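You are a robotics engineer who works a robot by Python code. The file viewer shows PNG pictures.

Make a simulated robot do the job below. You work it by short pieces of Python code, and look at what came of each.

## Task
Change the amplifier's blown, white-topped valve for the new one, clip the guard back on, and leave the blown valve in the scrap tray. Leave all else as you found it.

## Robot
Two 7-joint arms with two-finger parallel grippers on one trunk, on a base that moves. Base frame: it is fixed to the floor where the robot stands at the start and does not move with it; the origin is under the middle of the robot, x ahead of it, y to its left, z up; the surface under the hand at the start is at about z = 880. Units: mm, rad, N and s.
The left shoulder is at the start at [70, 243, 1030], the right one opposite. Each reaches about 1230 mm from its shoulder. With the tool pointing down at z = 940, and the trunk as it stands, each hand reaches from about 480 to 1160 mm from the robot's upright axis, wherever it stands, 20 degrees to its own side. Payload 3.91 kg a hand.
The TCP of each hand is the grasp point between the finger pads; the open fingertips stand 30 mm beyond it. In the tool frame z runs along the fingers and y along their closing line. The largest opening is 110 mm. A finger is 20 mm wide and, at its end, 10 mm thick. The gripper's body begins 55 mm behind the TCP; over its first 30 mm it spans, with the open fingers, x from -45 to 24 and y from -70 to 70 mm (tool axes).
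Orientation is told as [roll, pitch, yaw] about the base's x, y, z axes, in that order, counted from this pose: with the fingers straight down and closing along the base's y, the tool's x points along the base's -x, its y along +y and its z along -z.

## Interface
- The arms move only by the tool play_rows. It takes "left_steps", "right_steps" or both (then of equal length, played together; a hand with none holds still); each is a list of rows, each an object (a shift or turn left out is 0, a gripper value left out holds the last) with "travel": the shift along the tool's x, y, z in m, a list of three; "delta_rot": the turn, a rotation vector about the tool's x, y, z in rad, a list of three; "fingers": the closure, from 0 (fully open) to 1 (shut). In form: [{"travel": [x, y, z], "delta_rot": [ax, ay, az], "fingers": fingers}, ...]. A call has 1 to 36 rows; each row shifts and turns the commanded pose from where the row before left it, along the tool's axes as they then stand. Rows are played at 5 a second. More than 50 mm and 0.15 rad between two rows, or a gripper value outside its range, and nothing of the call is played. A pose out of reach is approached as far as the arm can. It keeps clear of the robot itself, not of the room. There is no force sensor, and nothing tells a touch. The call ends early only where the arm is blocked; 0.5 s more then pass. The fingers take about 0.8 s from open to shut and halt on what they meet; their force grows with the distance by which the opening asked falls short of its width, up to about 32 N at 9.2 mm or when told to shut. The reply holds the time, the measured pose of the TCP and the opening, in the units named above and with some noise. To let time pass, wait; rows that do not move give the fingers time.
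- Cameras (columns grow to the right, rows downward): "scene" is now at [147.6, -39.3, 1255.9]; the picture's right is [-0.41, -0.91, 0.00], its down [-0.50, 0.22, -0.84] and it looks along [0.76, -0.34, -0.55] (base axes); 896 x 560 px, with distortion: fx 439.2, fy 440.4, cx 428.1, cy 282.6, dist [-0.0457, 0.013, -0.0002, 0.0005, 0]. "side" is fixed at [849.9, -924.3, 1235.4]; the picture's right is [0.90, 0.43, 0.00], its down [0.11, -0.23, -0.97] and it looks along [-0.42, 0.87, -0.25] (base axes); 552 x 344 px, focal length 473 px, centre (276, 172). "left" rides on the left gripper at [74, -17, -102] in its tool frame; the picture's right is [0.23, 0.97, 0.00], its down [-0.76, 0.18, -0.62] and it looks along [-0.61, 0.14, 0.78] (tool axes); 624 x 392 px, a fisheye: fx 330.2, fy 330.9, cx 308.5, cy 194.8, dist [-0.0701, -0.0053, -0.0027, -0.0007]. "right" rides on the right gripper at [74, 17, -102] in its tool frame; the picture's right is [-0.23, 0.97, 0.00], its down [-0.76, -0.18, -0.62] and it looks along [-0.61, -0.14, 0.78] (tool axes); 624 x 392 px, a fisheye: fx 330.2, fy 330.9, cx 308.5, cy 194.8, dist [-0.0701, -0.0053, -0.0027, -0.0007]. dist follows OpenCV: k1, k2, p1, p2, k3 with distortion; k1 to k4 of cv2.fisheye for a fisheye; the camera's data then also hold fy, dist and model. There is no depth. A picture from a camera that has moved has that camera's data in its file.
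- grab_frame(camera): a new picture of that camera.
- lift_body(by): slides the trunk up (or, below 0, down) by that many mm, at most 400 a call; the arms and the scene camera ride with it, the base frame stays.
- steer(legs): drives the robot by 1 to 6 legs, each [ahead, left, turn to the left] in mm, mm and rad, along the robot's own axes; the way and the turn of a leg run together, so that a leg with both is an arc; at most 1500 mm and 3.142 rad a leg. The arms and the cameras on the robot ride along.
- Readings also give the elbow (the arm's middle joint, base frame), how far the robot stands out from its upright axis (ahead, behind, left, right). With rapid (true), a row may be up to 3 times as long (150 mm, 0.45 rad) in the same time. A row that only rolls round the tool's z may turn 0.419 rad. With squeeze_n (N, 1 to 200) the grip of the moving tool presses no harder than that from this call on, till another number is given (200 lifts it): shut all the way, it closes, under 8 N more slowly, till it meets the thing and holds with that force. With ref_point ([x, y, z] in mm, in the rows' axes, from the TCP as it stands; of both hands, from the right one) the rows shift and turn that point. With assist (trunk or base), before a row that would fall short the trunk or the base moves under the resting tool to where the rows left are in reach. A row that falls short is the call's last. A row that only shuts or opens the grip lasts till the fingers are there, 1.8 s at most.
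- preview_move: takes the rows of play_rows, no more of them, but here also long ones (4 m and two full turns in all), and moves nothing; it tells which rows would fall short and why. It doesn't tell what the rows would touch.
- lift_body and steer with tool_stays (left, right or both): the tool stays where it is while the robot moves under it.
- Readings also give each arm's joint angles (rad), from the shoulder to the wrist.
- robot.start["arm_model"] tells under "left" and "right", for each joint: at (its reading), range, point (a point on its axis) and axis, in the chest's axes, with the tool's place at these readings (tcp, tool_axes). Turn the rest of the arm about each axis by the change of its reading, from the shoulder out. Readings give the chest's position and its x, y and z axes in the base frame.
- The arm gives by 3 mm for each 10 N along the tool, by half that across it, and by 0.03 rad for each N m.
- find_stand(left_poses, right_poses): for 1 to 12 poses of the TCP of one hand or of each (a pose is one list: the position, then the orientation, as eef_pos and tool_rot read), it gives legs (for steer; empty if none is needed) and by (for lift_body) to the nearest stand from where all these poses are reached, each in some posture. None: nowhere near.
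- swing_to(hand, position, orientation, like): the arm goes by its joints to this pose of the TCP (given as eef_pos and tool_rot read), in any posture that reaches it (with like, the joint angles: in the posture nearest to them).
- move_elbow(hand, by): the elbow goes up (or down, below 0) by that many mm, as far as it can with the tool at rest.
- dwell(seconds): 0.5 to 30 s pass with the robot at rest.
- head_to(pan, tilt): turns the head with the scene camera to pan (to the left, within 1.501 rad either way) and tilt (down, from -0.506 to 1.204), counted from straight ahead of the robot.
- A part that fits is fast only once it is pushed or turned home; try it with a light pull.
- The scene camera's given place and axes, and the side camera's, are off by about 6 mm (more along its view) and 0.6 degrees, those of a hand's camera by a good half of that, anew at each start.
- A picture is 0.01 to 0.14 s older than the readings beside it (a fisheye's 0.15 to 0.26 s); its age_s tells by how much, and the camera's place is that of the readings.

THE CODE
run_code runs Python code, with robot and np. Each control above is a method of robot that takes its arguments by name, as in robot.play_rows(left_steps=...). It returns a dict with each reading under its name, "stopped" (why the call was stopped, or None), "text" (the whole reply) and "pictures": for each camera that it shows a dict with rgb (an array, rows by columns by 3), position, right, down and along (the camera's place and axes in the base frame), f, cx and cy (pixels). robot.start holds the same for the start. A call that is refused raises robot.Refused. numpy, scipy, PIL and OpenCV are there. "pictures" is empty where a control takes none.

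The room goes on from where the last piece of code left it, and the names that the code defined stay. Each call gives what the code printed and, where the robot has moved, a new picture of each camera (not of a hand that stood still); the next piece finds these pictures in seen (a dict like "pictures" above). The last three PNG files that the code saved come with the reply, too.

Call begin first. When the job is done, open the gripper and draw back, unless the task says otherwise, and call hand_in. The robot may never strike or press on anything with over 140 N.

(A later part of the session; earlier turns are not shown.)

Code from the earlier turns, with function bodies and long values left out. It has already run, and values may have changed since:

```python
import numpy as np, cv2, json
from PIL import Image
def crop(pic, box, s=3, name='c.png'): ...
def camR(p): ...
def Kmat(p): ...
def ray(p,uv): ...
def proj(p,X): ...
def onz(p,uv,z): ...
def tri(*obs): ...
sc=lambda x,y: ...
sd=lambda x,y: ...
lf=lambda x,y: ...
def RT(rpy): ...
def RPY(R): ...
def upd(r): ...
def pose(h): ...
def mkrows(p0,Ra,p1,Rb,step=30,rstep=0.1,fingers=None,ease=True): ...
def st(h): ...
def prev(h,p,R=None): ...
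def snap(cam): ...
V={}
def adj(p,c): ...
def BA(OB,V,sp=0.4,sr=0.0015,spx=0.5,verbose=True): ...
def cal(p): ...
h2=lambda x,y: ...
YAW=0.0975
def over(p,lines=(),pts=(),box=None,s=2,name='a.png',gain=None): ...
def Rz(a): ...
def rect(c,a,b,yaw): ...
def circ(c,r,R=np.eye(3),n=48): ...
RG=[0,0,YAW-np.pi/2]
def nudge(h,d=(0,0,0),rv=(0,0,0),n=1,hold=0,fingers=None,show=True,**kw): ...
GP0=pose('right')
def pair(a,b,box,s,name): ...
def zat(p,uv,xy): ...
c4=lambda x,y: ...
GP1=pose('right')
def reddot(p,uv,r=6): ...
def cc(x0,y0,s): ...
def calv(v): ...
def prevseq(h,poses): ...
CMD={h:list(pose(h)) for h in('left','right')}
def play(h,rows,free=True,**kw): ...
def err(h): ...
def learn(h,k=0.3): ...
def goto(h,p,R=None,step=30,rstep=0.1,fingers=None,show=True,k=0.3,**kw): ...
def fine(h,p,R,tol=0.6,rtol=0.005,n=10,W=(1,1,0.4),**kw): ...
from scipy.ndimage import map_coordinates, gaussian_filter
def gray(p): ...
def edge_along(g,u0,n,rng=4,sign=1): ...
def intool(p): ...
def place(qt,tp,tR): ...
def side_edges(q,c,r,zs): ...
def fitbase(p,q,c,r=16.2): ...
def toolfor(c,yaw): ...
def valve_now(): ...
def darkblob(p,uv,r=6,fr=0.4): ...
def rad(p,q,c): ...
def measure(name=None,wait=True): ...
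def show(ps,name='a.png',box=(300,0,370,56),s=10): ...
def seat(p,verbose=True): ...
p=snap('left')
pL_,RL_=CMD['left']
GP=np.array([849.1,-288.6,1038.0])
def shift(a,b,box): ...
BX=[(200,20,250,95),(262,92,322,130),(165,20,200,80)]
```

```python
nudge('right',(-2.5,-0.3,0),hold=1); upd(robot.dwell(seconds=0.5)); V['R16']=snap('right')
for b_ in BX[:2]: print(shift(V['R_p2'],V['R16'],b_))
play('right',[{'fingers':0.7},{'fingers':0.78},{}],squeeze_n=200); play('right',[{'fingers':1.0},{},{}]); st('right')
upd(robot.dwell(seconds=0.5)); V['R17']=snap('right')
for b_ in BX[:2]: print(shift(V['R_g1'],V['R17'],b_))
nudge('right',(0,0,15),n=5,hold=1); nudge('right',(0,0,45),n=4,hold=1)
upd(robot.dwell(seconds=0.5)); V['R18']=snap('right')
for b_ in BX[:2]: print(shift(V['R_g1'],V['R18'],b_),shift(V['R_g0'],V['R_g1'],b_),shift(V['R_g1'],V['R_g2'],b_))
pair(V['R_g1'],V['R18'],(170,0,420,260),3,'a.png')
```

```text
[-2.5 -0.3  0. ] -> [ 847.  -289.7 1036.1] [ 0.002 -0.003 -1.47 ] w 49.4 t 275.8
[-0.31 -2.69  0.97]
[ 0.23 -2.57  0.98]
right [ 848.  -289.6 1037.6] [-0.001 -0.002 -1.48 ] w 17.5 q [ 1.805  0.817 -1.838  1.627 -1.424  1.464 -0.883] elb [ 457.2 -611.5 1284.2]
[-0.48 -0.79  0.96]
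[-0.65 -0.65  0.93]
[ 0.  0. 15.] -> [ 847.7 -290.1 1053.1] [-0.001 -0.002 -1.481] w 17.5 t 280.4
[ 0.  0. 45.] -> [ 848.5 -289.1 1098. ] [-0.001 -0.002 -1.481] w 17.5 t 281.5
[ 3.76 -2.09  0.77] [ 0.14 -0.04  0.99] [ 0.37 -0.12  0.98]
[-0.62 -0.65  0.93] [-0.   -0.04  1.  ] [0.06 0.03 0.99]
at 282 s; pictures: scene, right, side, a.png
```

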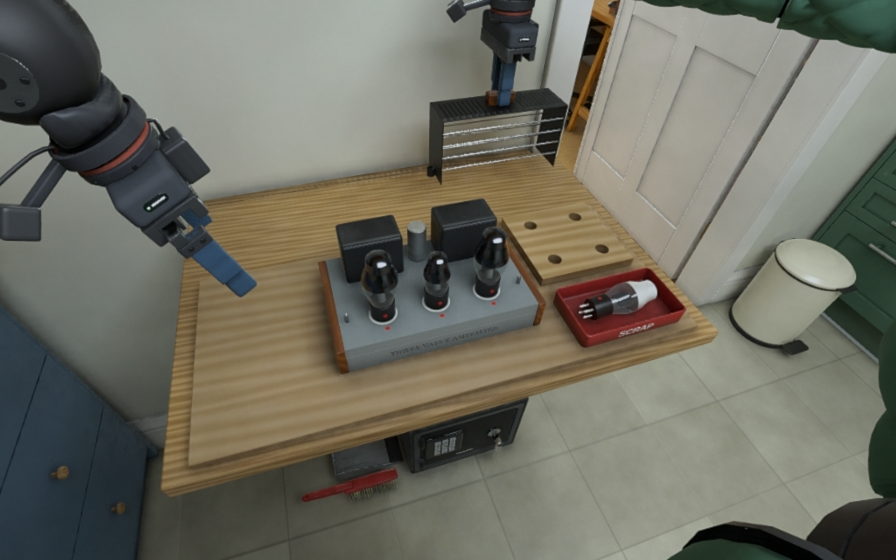

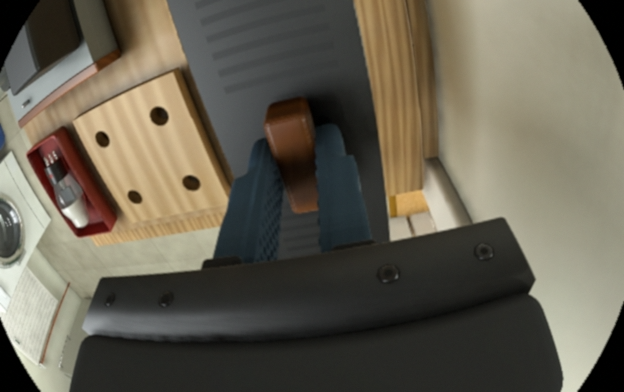

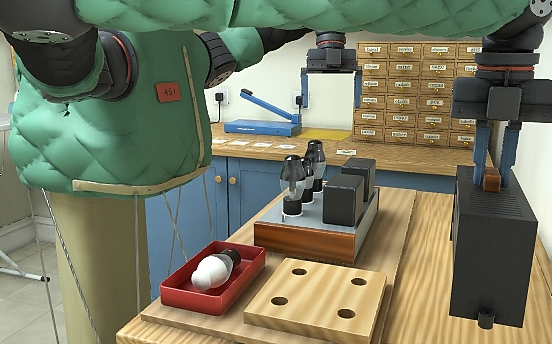

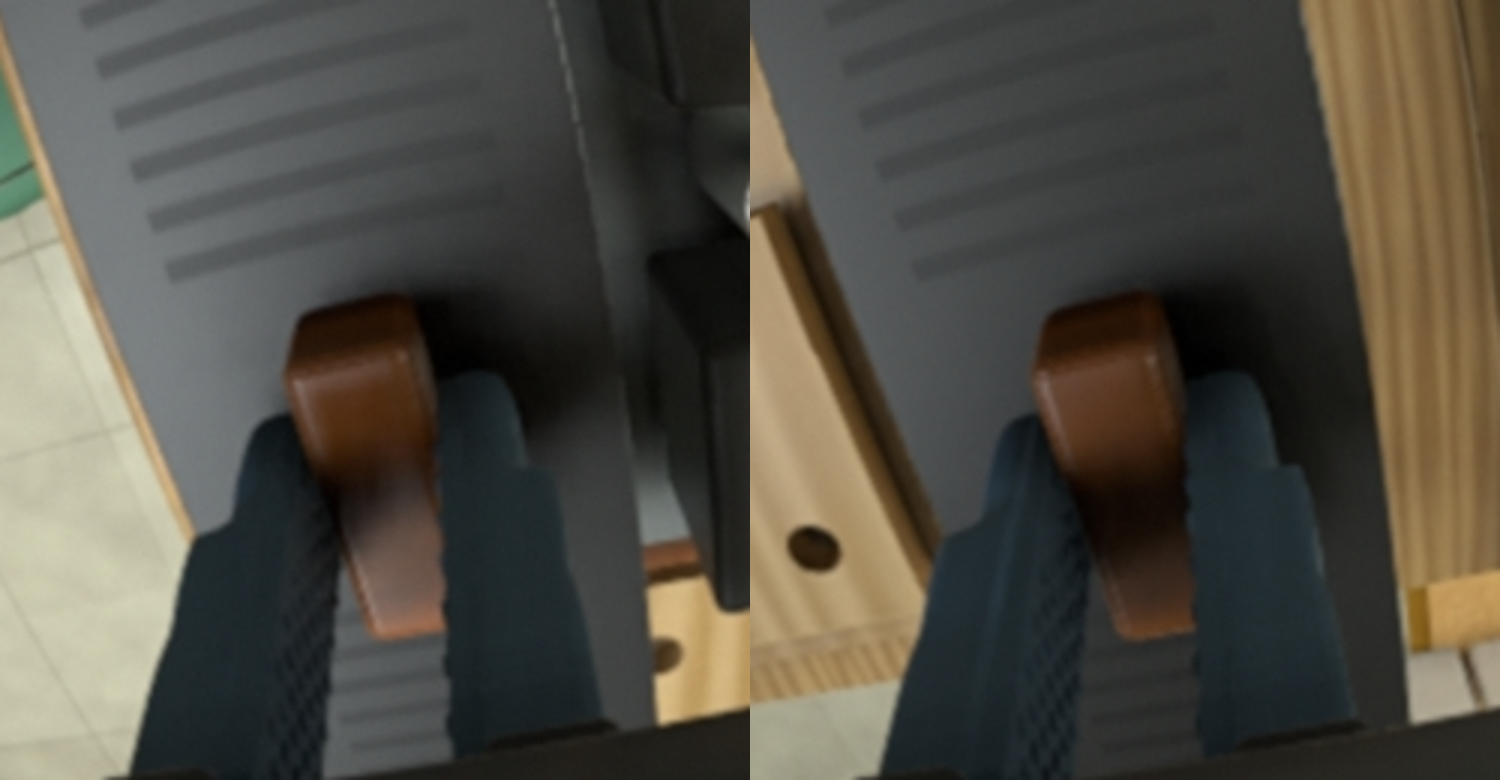

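```python
RW=[0,-0.25,-1.0]
prevseq('left',[([525,125,1100],RW),([520,108,1000],RW)])
goto('left',[525,125,1100],RW,step=20); goto('left',[520,108,1003],RW,step=15)
goto('right',[848,-289,1262],RG,step=20)
GT=np.array([521.9,-107.2]); RGt=[-0.001,-0.002,-1.473]
goto('right',[*GT,1262],RGt,step=20)
goto('right',[*GT,1235],RGt,step=8); upd(robot.dwell(seconds=0.6))
V['R19']=snap('right'); V['L20']=snap('left'); V['D20']=snap('side')
crop(V['D20'],(240,50,390,240),6,'a.png')
```

```text
1 3 every row is in reach
left [ 525.3  124.7 1098.8] [-0.005 -0.254 -0.994] w 110.0 q [ 2.203  0.883 -2.037  2.428 -1.396  1.082 -2.683] elb [ 377.9  640.  1404.9]
   err [ 0.3 -0.3 -1.2] [-5.988  1.895  4.753]
left [ 519.7  107.3 1002.4] [-0.005 -0.254 -0.994] w 110.0 q [ 2.056  0.813 -2.121  2.45  -1.656  0.99  -2.532] elb [ 427.2  612.4 1370.2]
   err [-0.3 -0.7 -0.6] [-5.988  1.895  4.753]
right [ 849.9 -288.4 1262. ] [-0.001 -0.002 -1.48 ] w 17.5 q [ 2.009  0.768 -1.738  1.508 -1.274  1.724 -0.927] elb [ 448.3 -593.2 1371.8]
   err [1.9 0.6 0. ] [-2.085  0.808 -6.705]
right [ 521.2 -108.2 1260. ] [ 0.    -0.002 -1.471] w 17.5 q [ 2.154  0.784 -1.634  2.229 -1.04   1.599 -0.232] elb [ 412.9 -598.5 1420.9]
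   err [-0.7 -1.  -2. ] [ 0.099 -0.995  2.002]
right [ 522.5 -105.9 1236. ] [ 0.    -0.002 -1.471] w 17.5 q [ 2.135  0.785 -1.656  2.251 -1.073  1.569 -0.222] elb [ 415.7 -598.5 1414.4]
   err [0.6 1.3 1. ] [ 0.099 -0.995  2.002]
at 297 s; pictures: scene, right, left, side, a.png
```

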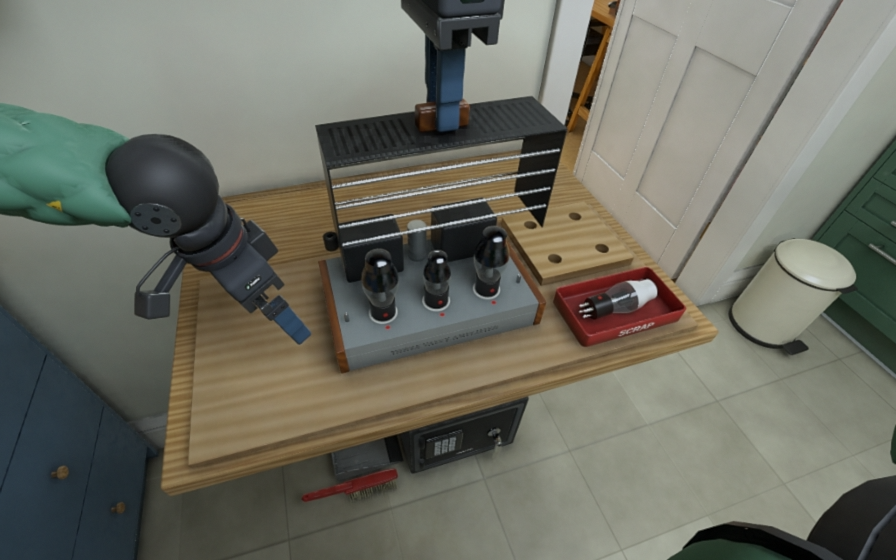

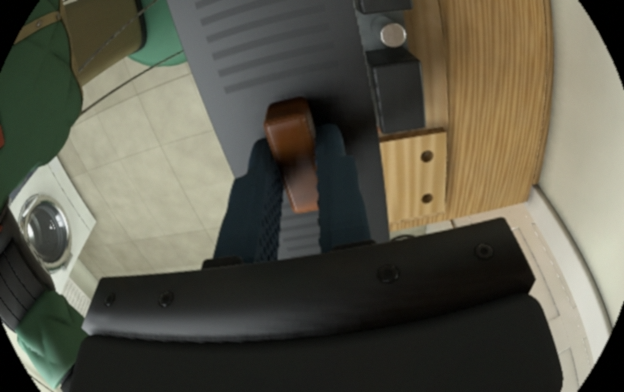

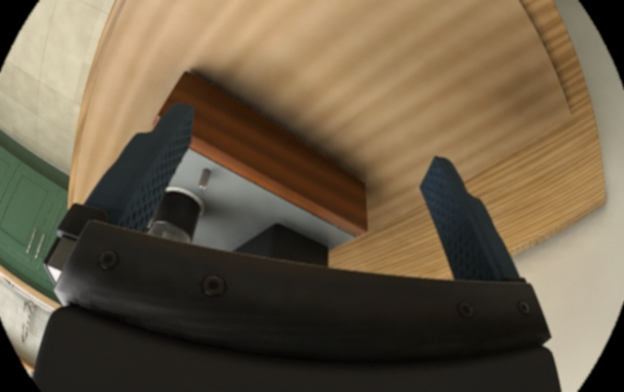

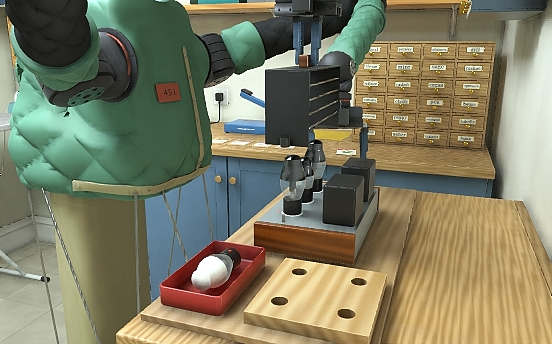

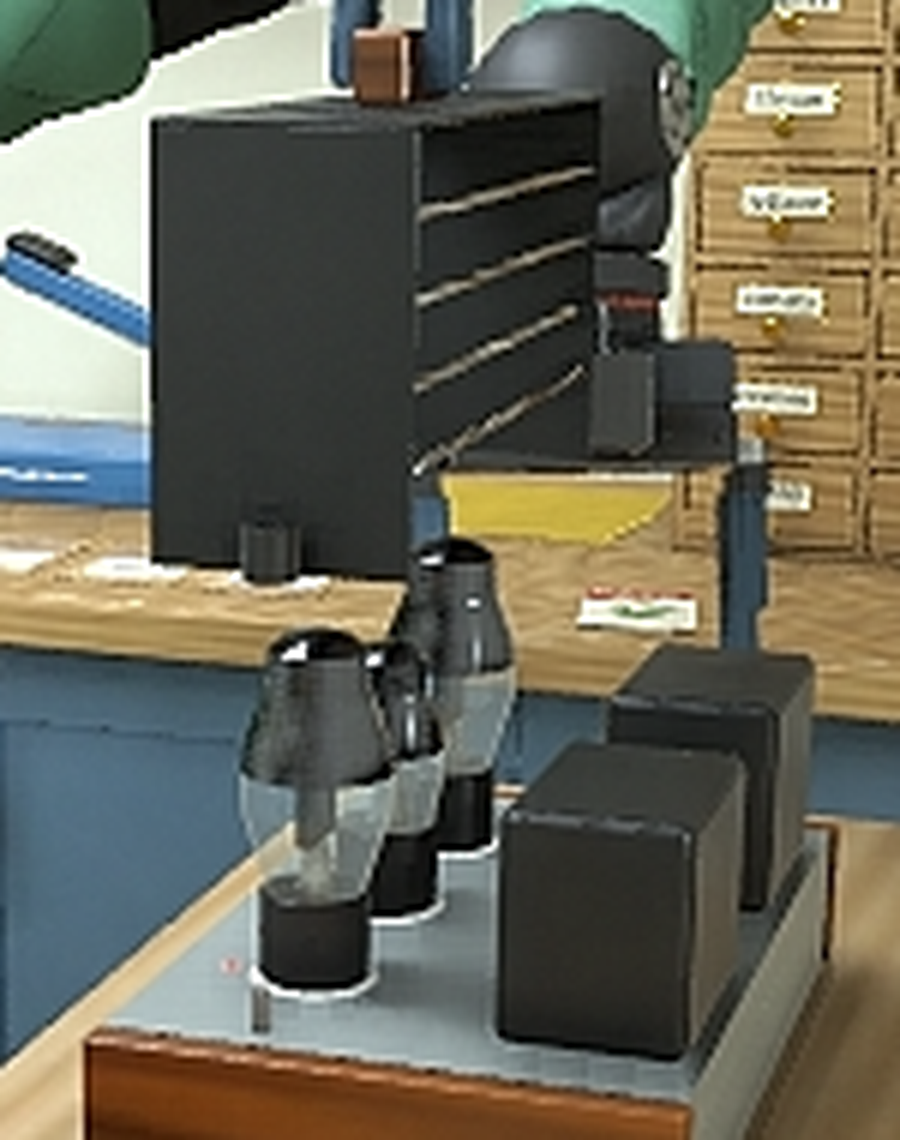

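```python
goto('right',[*GT,1180],RGt,step=8); goto('right',[*GT,1140],RGt,step=8); goto('right',[*GT,1123],RGt,step=5)
def look(n):
    upd(robot.dwell(seconds=0.6)); V['R'+n]=snap('right'); V['L'+n]=snap('left'); V['D'+n]=snap('side'); V['S'+n]=snap('scene')
    o=Image.new('RGB',(1500,600))
    o.paste(Image.fromarray(V['L'+n]['rgb']).crop((175,155,235,230)).resize((480,600),Image.BICUBIC),(0,0))
    im=Image.fromarray((255*(V['S'+n]['rgb']/255.)**0.7).astype(np.uint8)); o.paste(im.crop((328,288,368,338)).resize((480,600),Image.BICUBIC),(490,0))
    im=Image.fromarray((255*(V['D'+n]['rgb']/255.)**0.7).astype(np.uint8)); o.paste(im.crop((270,196,298,231)).resize((480,600),Image.BICUBIC),(980,0))
    return o
look('21').save('a.png')
pair(V['R_g1'],V['R21'],(340,0,500,240),4,'b.png')
```

```text
right [ 524.5 -108.7 1180.3] [ 0.    -0.002 -1.471] w 17.5 q [ 2.072  0.791 -1.7    2.299 -1.166  1.515 -0.197] elb [ 430.8 -598.3 1386.9]
   err [ 2.6 -1.5  0.3] [ 0.099 -0.995  2.002]
right [ 523.3 -104.2 1140.1] [-0.001 -0.002 -1.471] w 17.5 q [ 2.026  0.785 -1.738  2.325 -1.236  1.473 -0.175] elb [ 439.  -597.6 1372. ]
   err [1.4 3.  0.1] [0. 0. 2.]
right [ 520.4 -105.9 1122.8] [-0.001 -0.002 -1.471] w 17.5 q [ 2.012  0.789 -1.759  2.339 -1.265  1.456 -0.168] elb [ 440.  -600.4 1366.9]
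   err [-1.5  1.3 -0.2] [-0.  0.  2.]
at 304 s; pictures: scene, right, side, a.png, b.png
```

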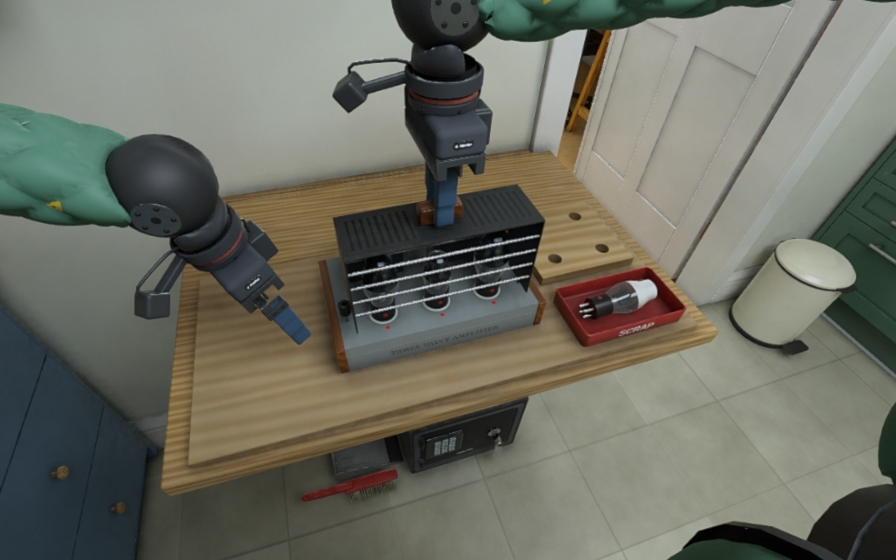

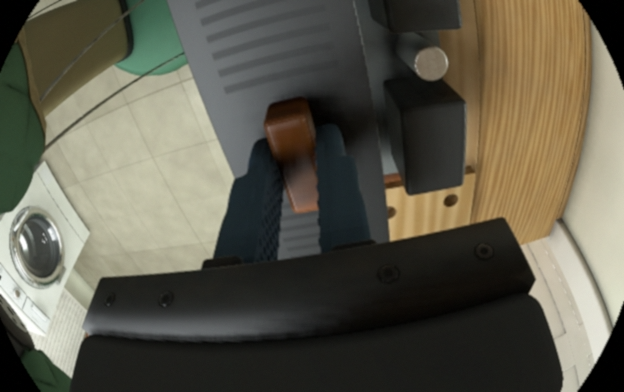

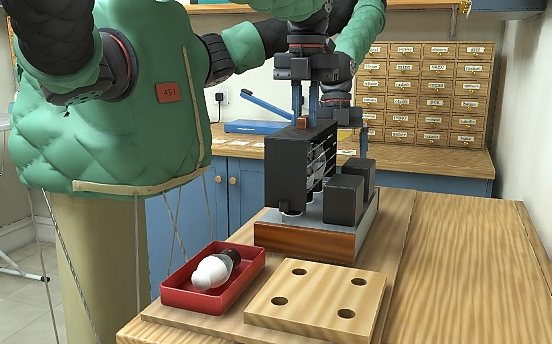

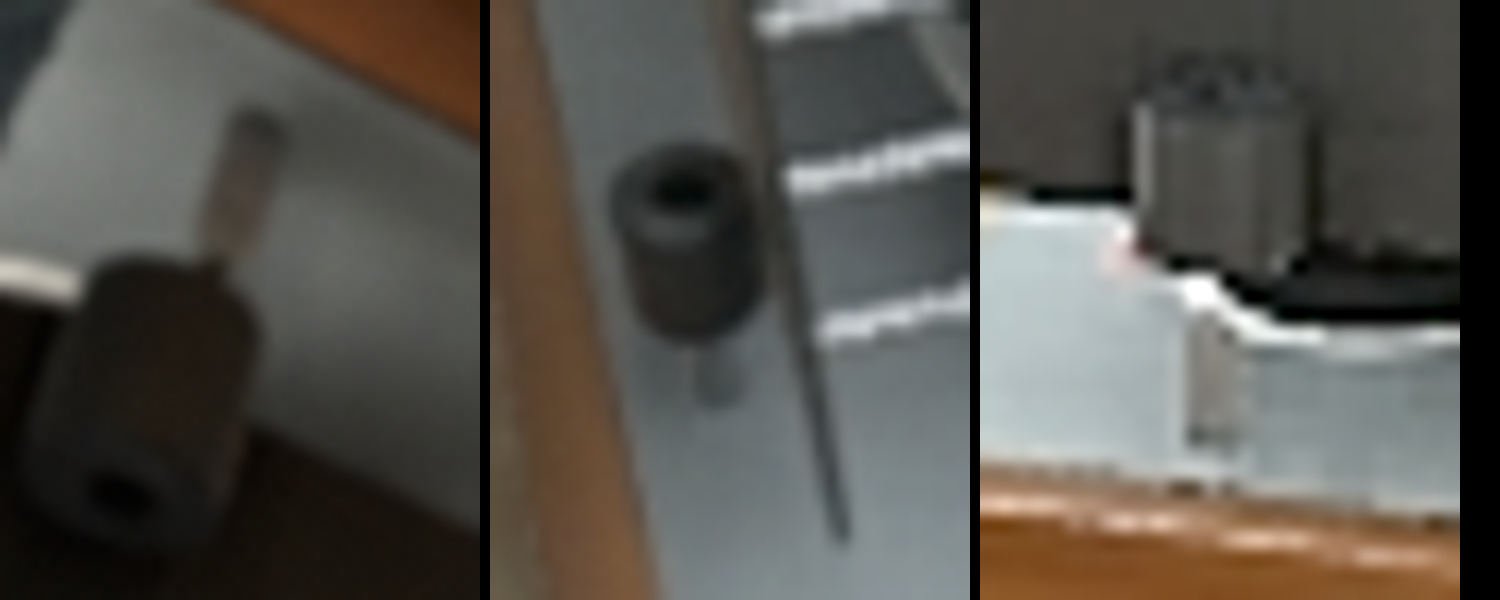

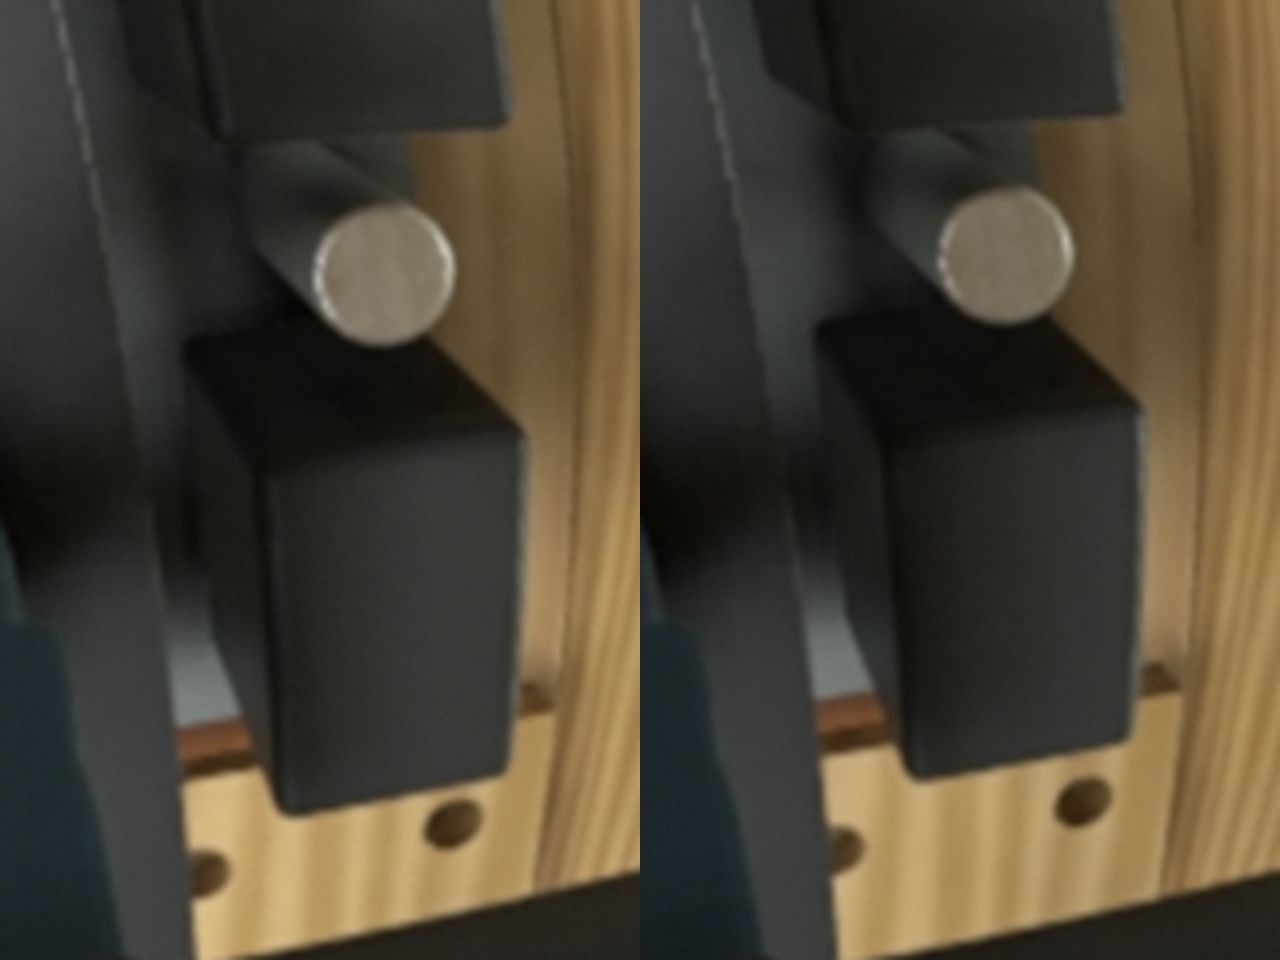

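```python
PLp=np.array([510.62,16.99]); PRp=2*np.array([522.2,-106.7])-PLp; print(PRp)
def latoff(q,uv,ref):
    # signed horizontal offset of the ray from the vertical through ref; returns (normal, offset)
    o,d=ray(q,uv); n=np.array([-d[1],d[0]]); n/=np.linalg.norm(n); return n,(o[:2]-ref)@n
cl=cc(175,155,8); cs=lambda x,y:cc(328,288,12)(x-490,y); cd=lambda x,y:cc(270,196,480/28)(x-980,y)
qL=cal(V['L21']); qS=V['S21']; qD=cal(V['D21'])
print('left cam post',latoff(qL,cl(256,137),PLp),latoff(qL,cl(231,232),PLp),'sleeve',latoff(qL,cl(122,490),PLp),latoff(qL,cl(150,390),PLp))
print('scene post',latoff(qS,cs(718,383),PLp),'sleeve',latoff(qS,cs(683,190),PLp),latoff(qS,cs(693,270),PLp))
print('side post',latoff(qD,cd(1212,380),PRp),'sleeve',latoff(qD,cd(1220,180),PRp))
# reference: guard on its posts, 8 mm up (first lift)
o=Image.new('RGB',(1500,600))
for i,v in enumerate(['S_g0','S_g1']):
    im=Image.fromarray((255*(V[v]['rgb']/255.)**0.7).astype(np.uint8)); o.paste(im.crop((328,288,368,338)).resize((480,600),Image.BICUBIC),(490*i,0))
im=Image.fromarray((255*(V['D_g1']['rgb']/255.)**0.7).astype(np.uint8)); o.paste(im.crop((270,196,298,231)).resize((480,600),Image.BICUBIC),(980,0)); o.save('a.png')
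over(qL,[[[*PLp,947.8],[*PLp,990]],circ([*PLp,947.8],2.7),circ([*PLp,966],8),circ([*PLp,983],8)],box=(170,155,235,230),s=12,name='b.png',gain=0.6)
```

```text
[ 533.78 -230.39]
left cam post (array([0.94 , 0.341]), np.float64(-0.7649933122786385)) (array([0.939, 0.344]), np.float64(-0.3167339292210959)) sleeve (array([0.943, 0.332]), np.float64(-2.527297244757886)) (array([0.944, 0.331]), np.float64(-2.6869289524963893))
scene post (array([-0.085,  0.996]), np.float64(-2.3638683104687415)) sleeve (array([-0.084,  0.997]), np.float64(-2.9240965749747634)) (array([-0.085,  0.996]), np.float64(-2.2482268663761653))
side post (array([-0.91 , -0.415]), np.float64(0.18705509561502595)) sleeve (array([-0.91 , -0.414]), np.float64(-0.5385563762109367))
at 304 s; pictures: a.png, b.png
```

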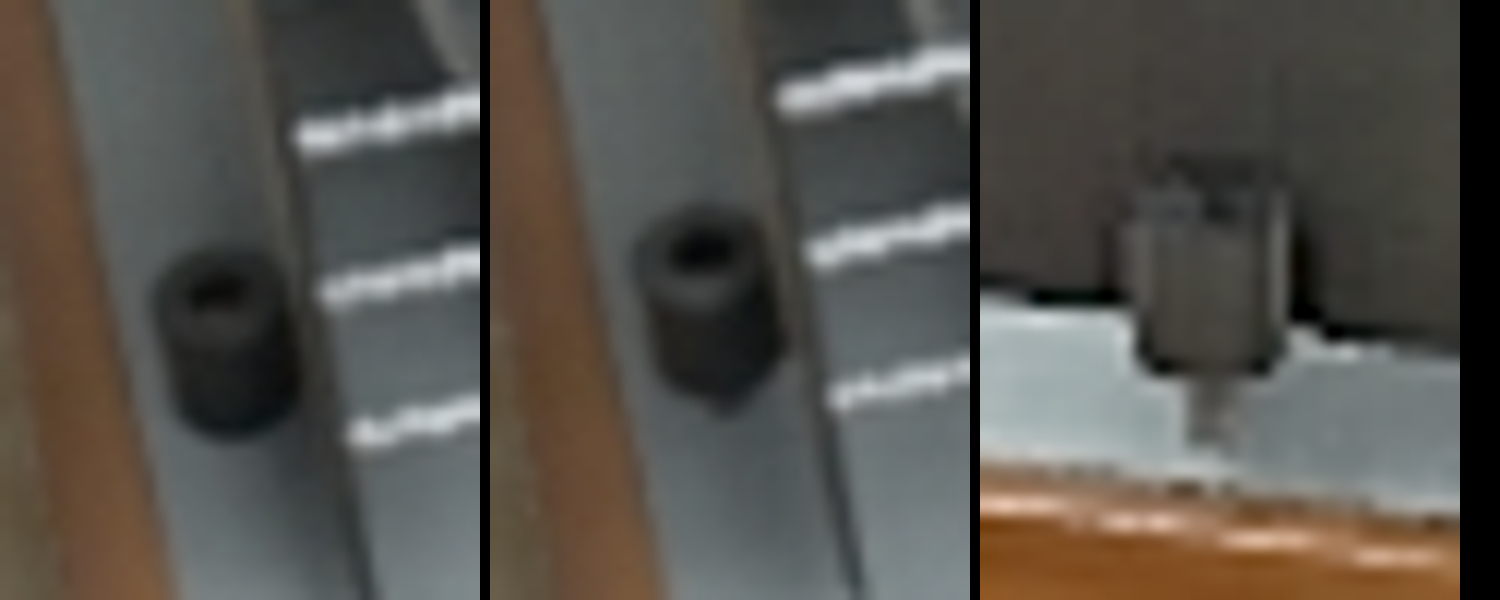

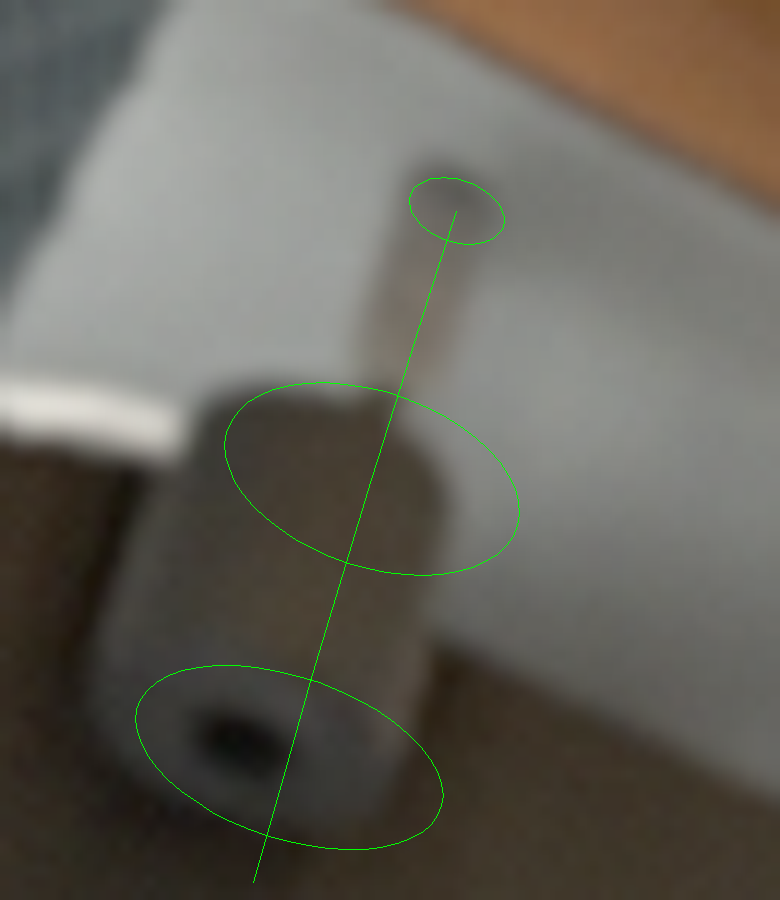

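```python
e=err('right'); print(e)
nudge('right',(0.65+e[0],0.2+e[1],-2),rv=(0,0,-0.0125),n=2,hold=1)
o=look('22'); o.save('a.png')
over(qL|{'rgb':V['L22']['rgb']},[[[*(PLp-[0.47,0.17]),947.8],[*(PLp-[0.47,0.17]),990]],circ([*(PLp-[0.47,0.17]),964],8),circ([*(PLp-[0.47,0.17]),980],8)],box=(170,155,235,230),s=12,name='b.png',gain=0.6)
```

```text
[-1.05   0.81  -0.04   0.    -0.001  0.001]
[-0.4   1.01 -2.  ] -> [ 520.5 -107.  1120.1] [-0.003 -0.003 -1.492] w 17.5 t 304.4
at 305 s; pictures: scene, side, a.png, b.png
```

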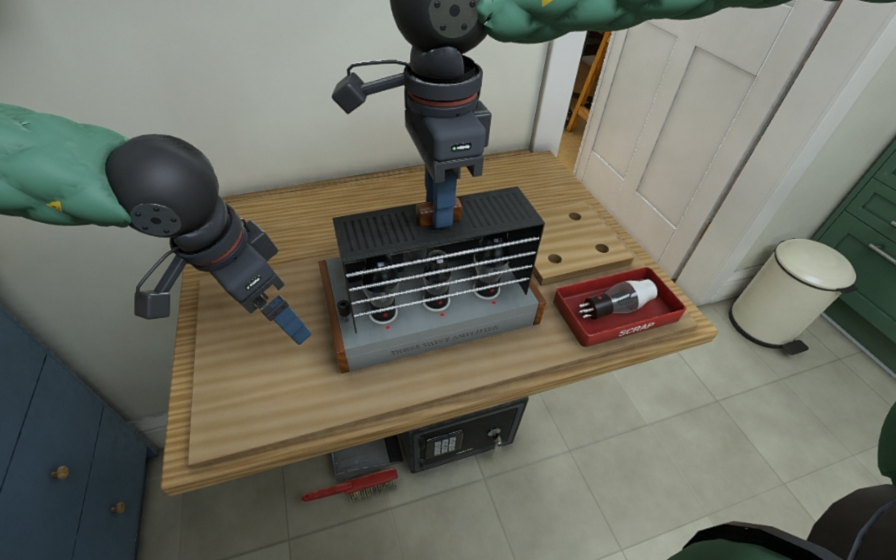

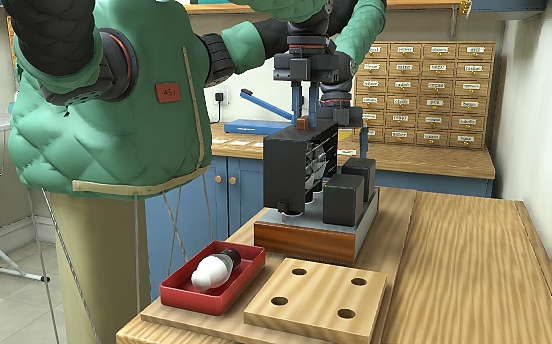

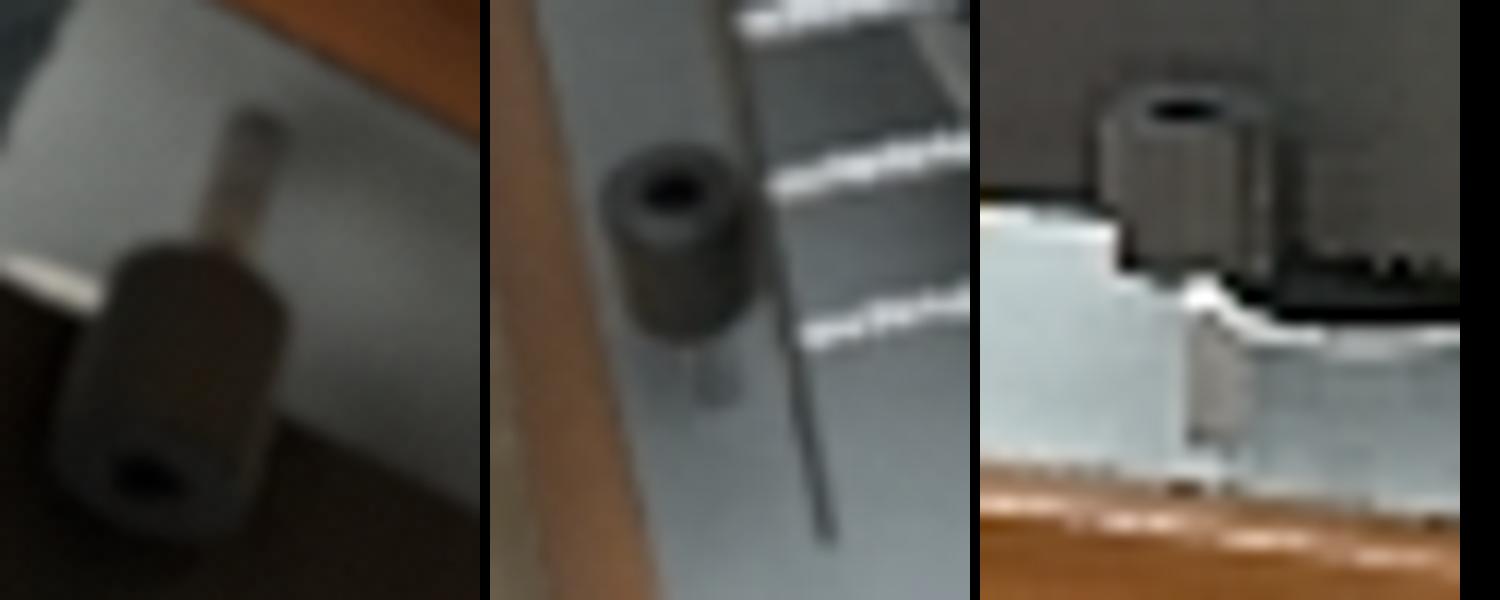

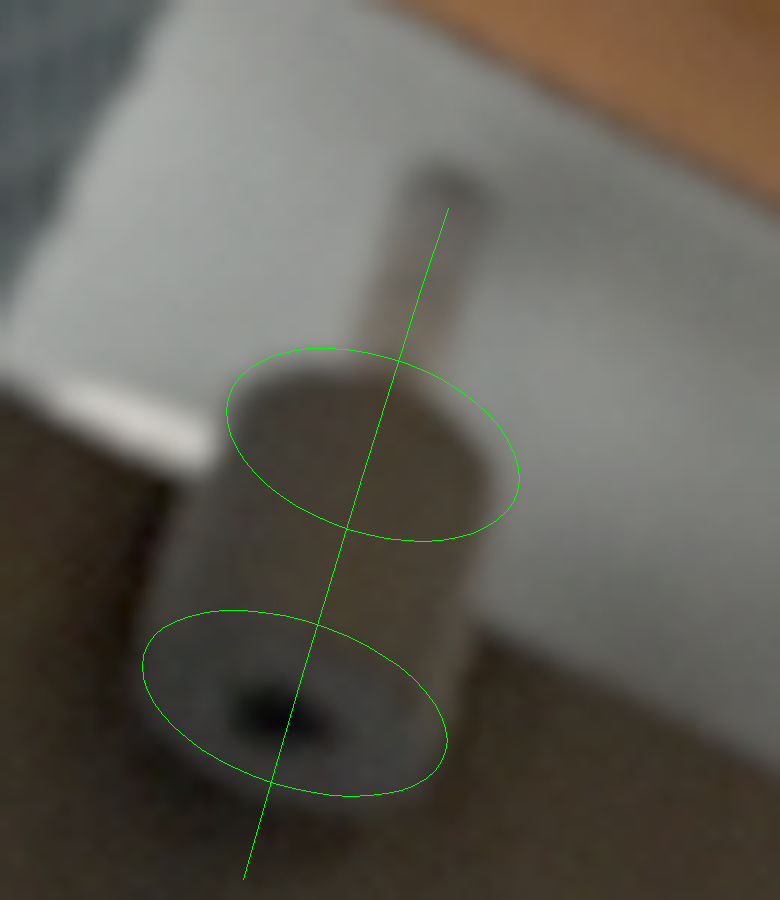

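```python
REF={k:V[k+'22'] for k in 'LSD'}
def tshift(a,b,box,m=8):
    f=lambda p:gaussian_filter((p['rgb'].astype(np.float32).mean(2)/255)**0.6,0.6)
    ga,gb=f(a),f(b); x0,y0,x1,y1=box
    r=cv2.matchTemplate(gb[y0-m:y1+m,x0-m:x1+m],ga[y0:y1,x0:x1],cv2.TM_CCOEFF_NORMED); j,i=np.unravel_index(r.argmax(),r.shape)
    g=lambda a,b,c:0.5*(a-c)/(a-2*b+c)
    if min(i,j)==0 or max(i,j)==2*m: return np.array([i-m,j-m],float),0
    return np.array([i-m+g(*r[j,i-1:i+2]),j-m+g(*r[j-1:j+2,i])]),r.max()
uL=np.array(cl(147,475)); uS=np.array(cs(674,191)); uD=np.array(cd(1185,109))
def offs(n):
    sL,a=tshift(REF['L'],V['L'+n],(183,206,203,222),14); sS,b=tshift(REF['S'],V['S'+n],(337,299,350,309))
    sA,c=tshift(REF['S'],V['S'+n],(315,330,345,375),4)   # trunk sway
    sD,d=tshift(REF['D'],V['D'+n],(257,150,272,190),6)    # front edge of the right end plate
    nL,oL=latoff(qL,uL+sL,PLp); oL+=0.55
    nS,oS=latoff(qS,uS+sS-sA,PLp); oS+=2.5
    left=np.linalg.solve(np.array([nL,nS]),[oL,oS])
    nD,oD=latoff(qD,uD+[sD[0],0],PRp); oD-=0.1
    xr=(oD-nD[1]*left[1])/nD[0]
    print(n,'left',left,'right x',round(xr,2),'q',np.round([a,b,c,d],2),sL,sS,sA,sD,'tcp',pose('right')[0],RPY(pose('right')[1]))
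    return left,xr
offs('21'); offs('22')
nudge('right',(1.6,-0.8,0),rv=(0,0,0.006),n=1,hold=1)
look('23').save('a.png'); offs('23')
```

```text
21 left [-1.813 -0.696] right x -0.74 q [0.94 0.98 1.   1.  ] [-3.149  2.168] [ 0.766 -0.17 ] [-0.069 -0.012] [1.119 0.02 ] tcp [ 520.4 -107.  1120.4] [-0.003  0.    -1.488]
22 left [-0.683  0.462] right x -3.41 q [1. 1. 1. 1.] [ 0.009 -0.007] [-0.087 -0.053] [-0.044  0.001] [-0.015  0.001] tcp [ 520.4 -107.  1120.4] [-0.003  0.    -1.488]
[ 1.6 -0.8  0. ] -> [ 521.7 -106.5 1120.9] [-0.003 -0.002 -1.481] w 17.5 t 305.5
23 left [-0.483  0.373] right x -1.2 q [0.98 0.99 1.   1.  ] [ 0.35  -0.243] [-0.022 -0.022] [-0.074  0.011] [1.138 0.018] tcp [ 521.5 -106.5 1120.9] [-0.003 -0.002 -1.481]
at 306 s; pictures: scene, side, a.png
```

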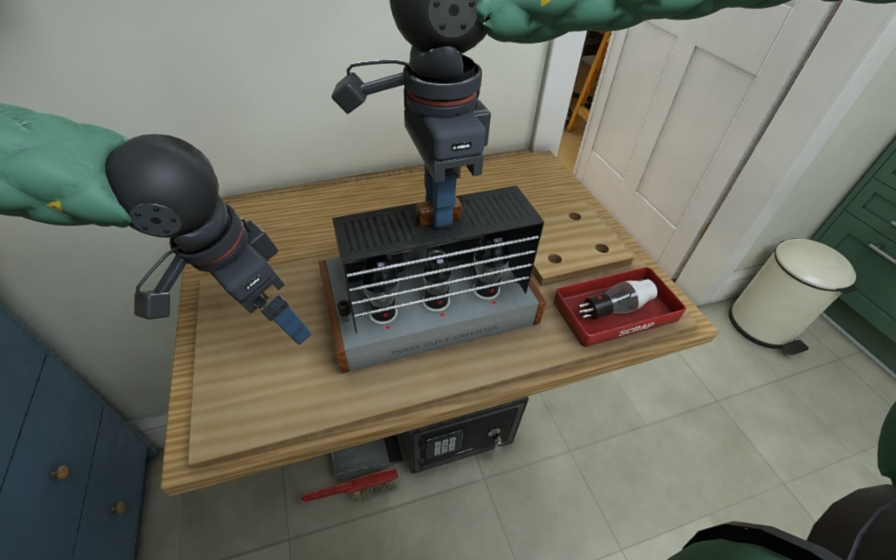

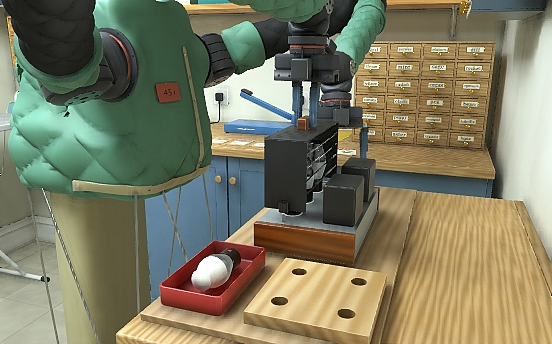

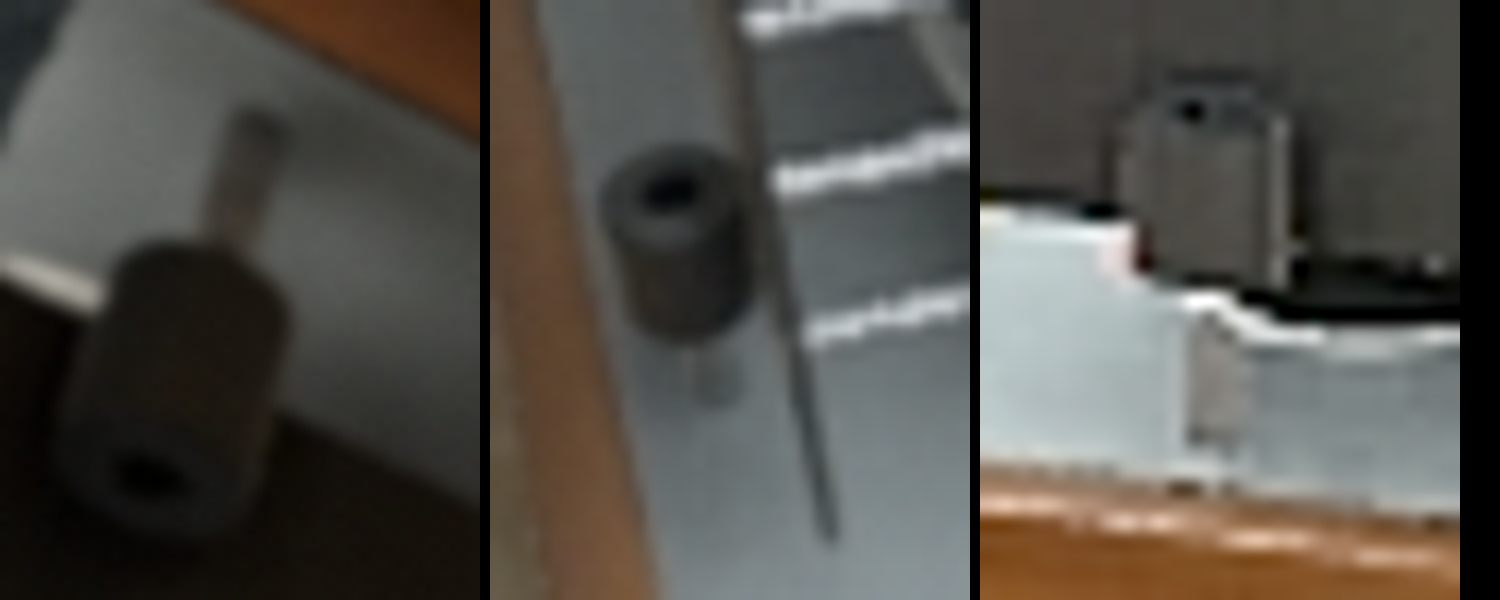

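```python
nudge('right',(0.8,-0.3,-1.5),hold=1); look('24'); offs('24'); print(err('right'))
nudge('right',(0,0,-2),hold=1); look('25'); offs('25'); print(err('right'))
nudge('right',(0,0,-2),hold=1); look('26').save('a.png'); offs('26'); print(err('right'))
```

```text
[ 0.8 -0.3 -1.5] -> [ 523.3 -105.9 1121.8] [-0.003 -0.002 -1.481] w 17.5 t 306.7
24 left [ 0.888 -0.374] right x 0.18 q [0.97 0.96 1.   0.99] [1.824 0.797] [ 0.418 -0.886] [-0.176  0.036] [1.687 0.098] tcp [ 523.4 -105.7 1121.8] [-0.003 -0.002 -1.481]
[-0.055  1.193  2.353 -0.     0.002 -0.002]
[ 0.  0. -2.] -> [ 523.7 -107.5 1119.2] [-0.003 -0.002 -1.481] w 17.5 t 308.0
25 left [ 1.207 -0.857] right x 0.39 q [0.96 0.97 1.   0.98] [ 2.901 -2.136] [1.088 0.216] [-0.161  0.052] [1.684 0.093] tcp [ 523.8 -107.4 1119. ] [-0.003 -0.002 -1.481]
[ 0.341 -0.508  1.553 -0.     0.002 -0.002]
[ 0.  0. -2.] -> [ 523.1 -108.8 1116.7] [-0.005 -0.002 -1.481] w 17.5 t 309.1
26 left [ 0.914 -0.344] right x 0.49 q [0.94 0.98 1.   1.  ] [ 4.071 -6.68 ] [1.094 2.003] [-0.086  0.012] [1.864 0.093] tcp [ 523.1 -108.8 1117. ] [-0.003 -0.002 -1.481]
[-0.363 -1.908  1.553 -0.     0.002 -0.002]
at 310 s; pictures: scene, right, side, a.png
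```

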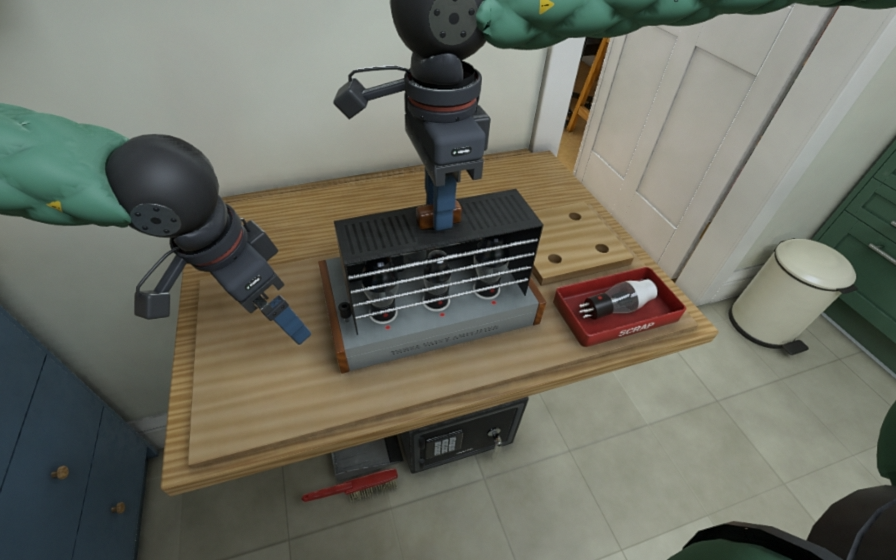

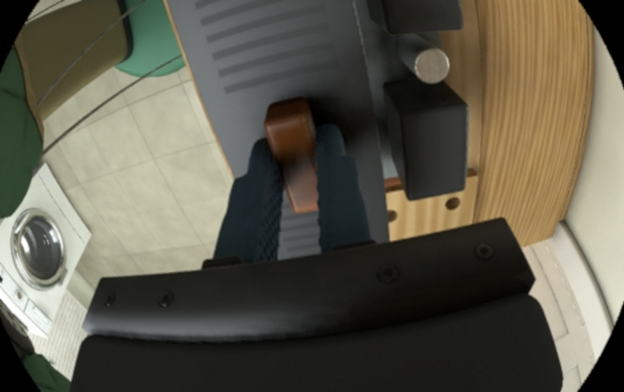

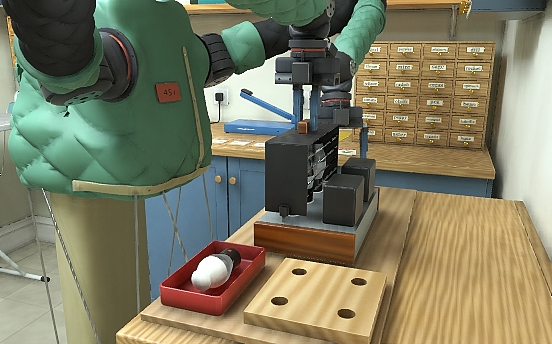

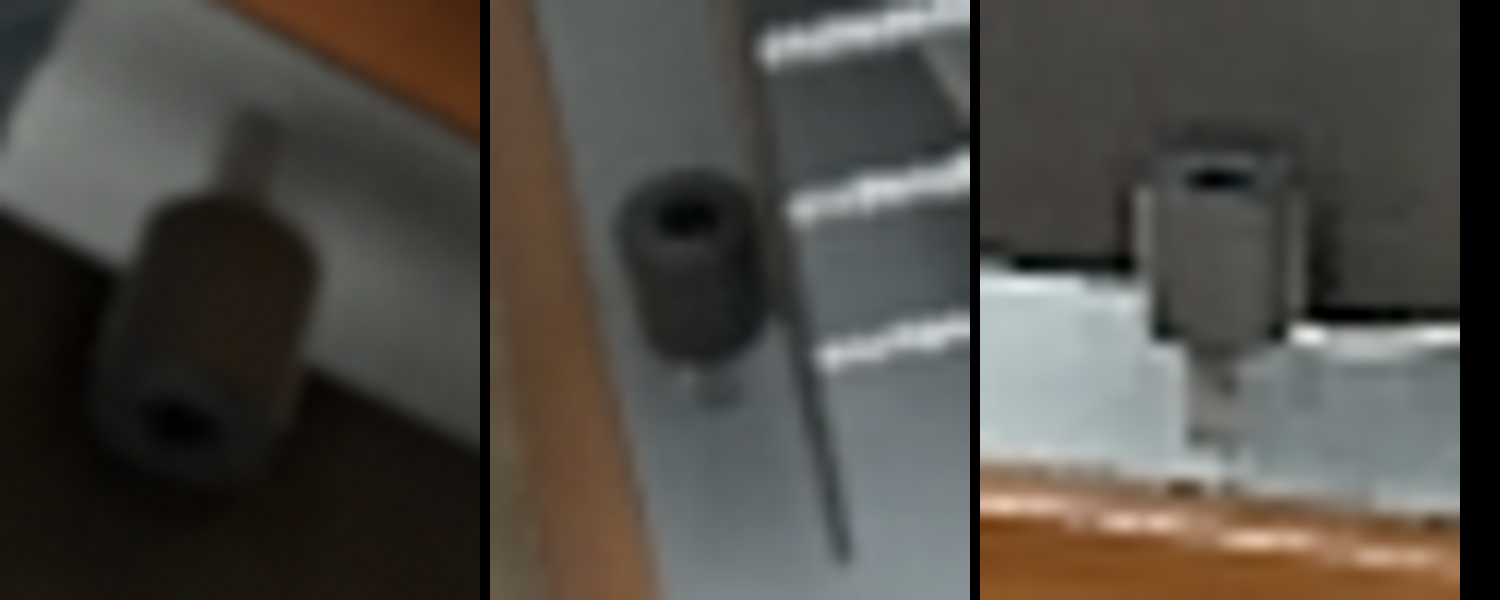

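```python
nudge('right',(-0.6,0.2,-2),hold=1); print(err('right')[:3])
for i in range(8):
    nudge('right',(0,0,-2),hold=2); e=err('right'); print('   ',e[:3])
    if e[2]>5.5: break
look('27').save('a.png')
pair(V['R_g0'],V['R27'],(200,0,500,240),3,'b.png'); pair(V['D_g0'],V['D27'],(250,110,350,240),7,'c.png')
```

```text
[-0.6  0.2 -2. ] -> [ 522.1 -107.9 1114.1] [-0.001 -0.002 -1.481] w 17.5 t 310.3
[-0.767 -1.207  0.654]
[ 0.  0. -2.] -> [ 521.9 -108.6 1112.6] [-0.003 -0.002 -1.481] w 17.5 t 311.0
    [-0.967 -1.907  1.154]
[ 0.  0. -2.] -> [ 521.4 -106.3 1109.7] [-0.001 -0.004 -1.481] w 17.5 t 311.7
    [-1.471  0.393  0.254]
[ 0.  0. -2.] -> [ 522.3 -107.  1107.8] [-0.003 -0.004 -1.481] w 17.5 t 312.4
    [-0.571 -0.311  0.354]
[ 0.  0. -2.] -> [ 521.5 -107.8 1106.6] [-0.003 -0.002 -1.481] w 17.5 t 313.1
    [-1.374 -1.115  1.154]
[ 0.  0. -2.] -> [ 522.8 -107.6 1104.7] [-0.003 -0.002 -1.481] w 17.5 t 313.8
    [-0.078 -0.916  1.254]
[ 0.  0. -2.] -> [ 522.  -107.8 1103.7] [-0.001 -0.002 -1.481] w 17.5 t 314.5
    [-0.882 -1.116  2.254]
[ 0.  0. -2.] -> [ 522.  -107.8 1103.7] [-0.001 -0.002 -1.481] w 17.5 t 315.2
    [-0.882 -1.116  4.254]
[ 0.  0. -2.] -> [ 522.  -107.8 1103.7] [ 0.002 -0.002 -1.479] w 17.5 t 315.9
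    [-0.882 -1.116  6.254]
at 317 s; pictures: scene, right, side, a.png, b.png, c.png
```

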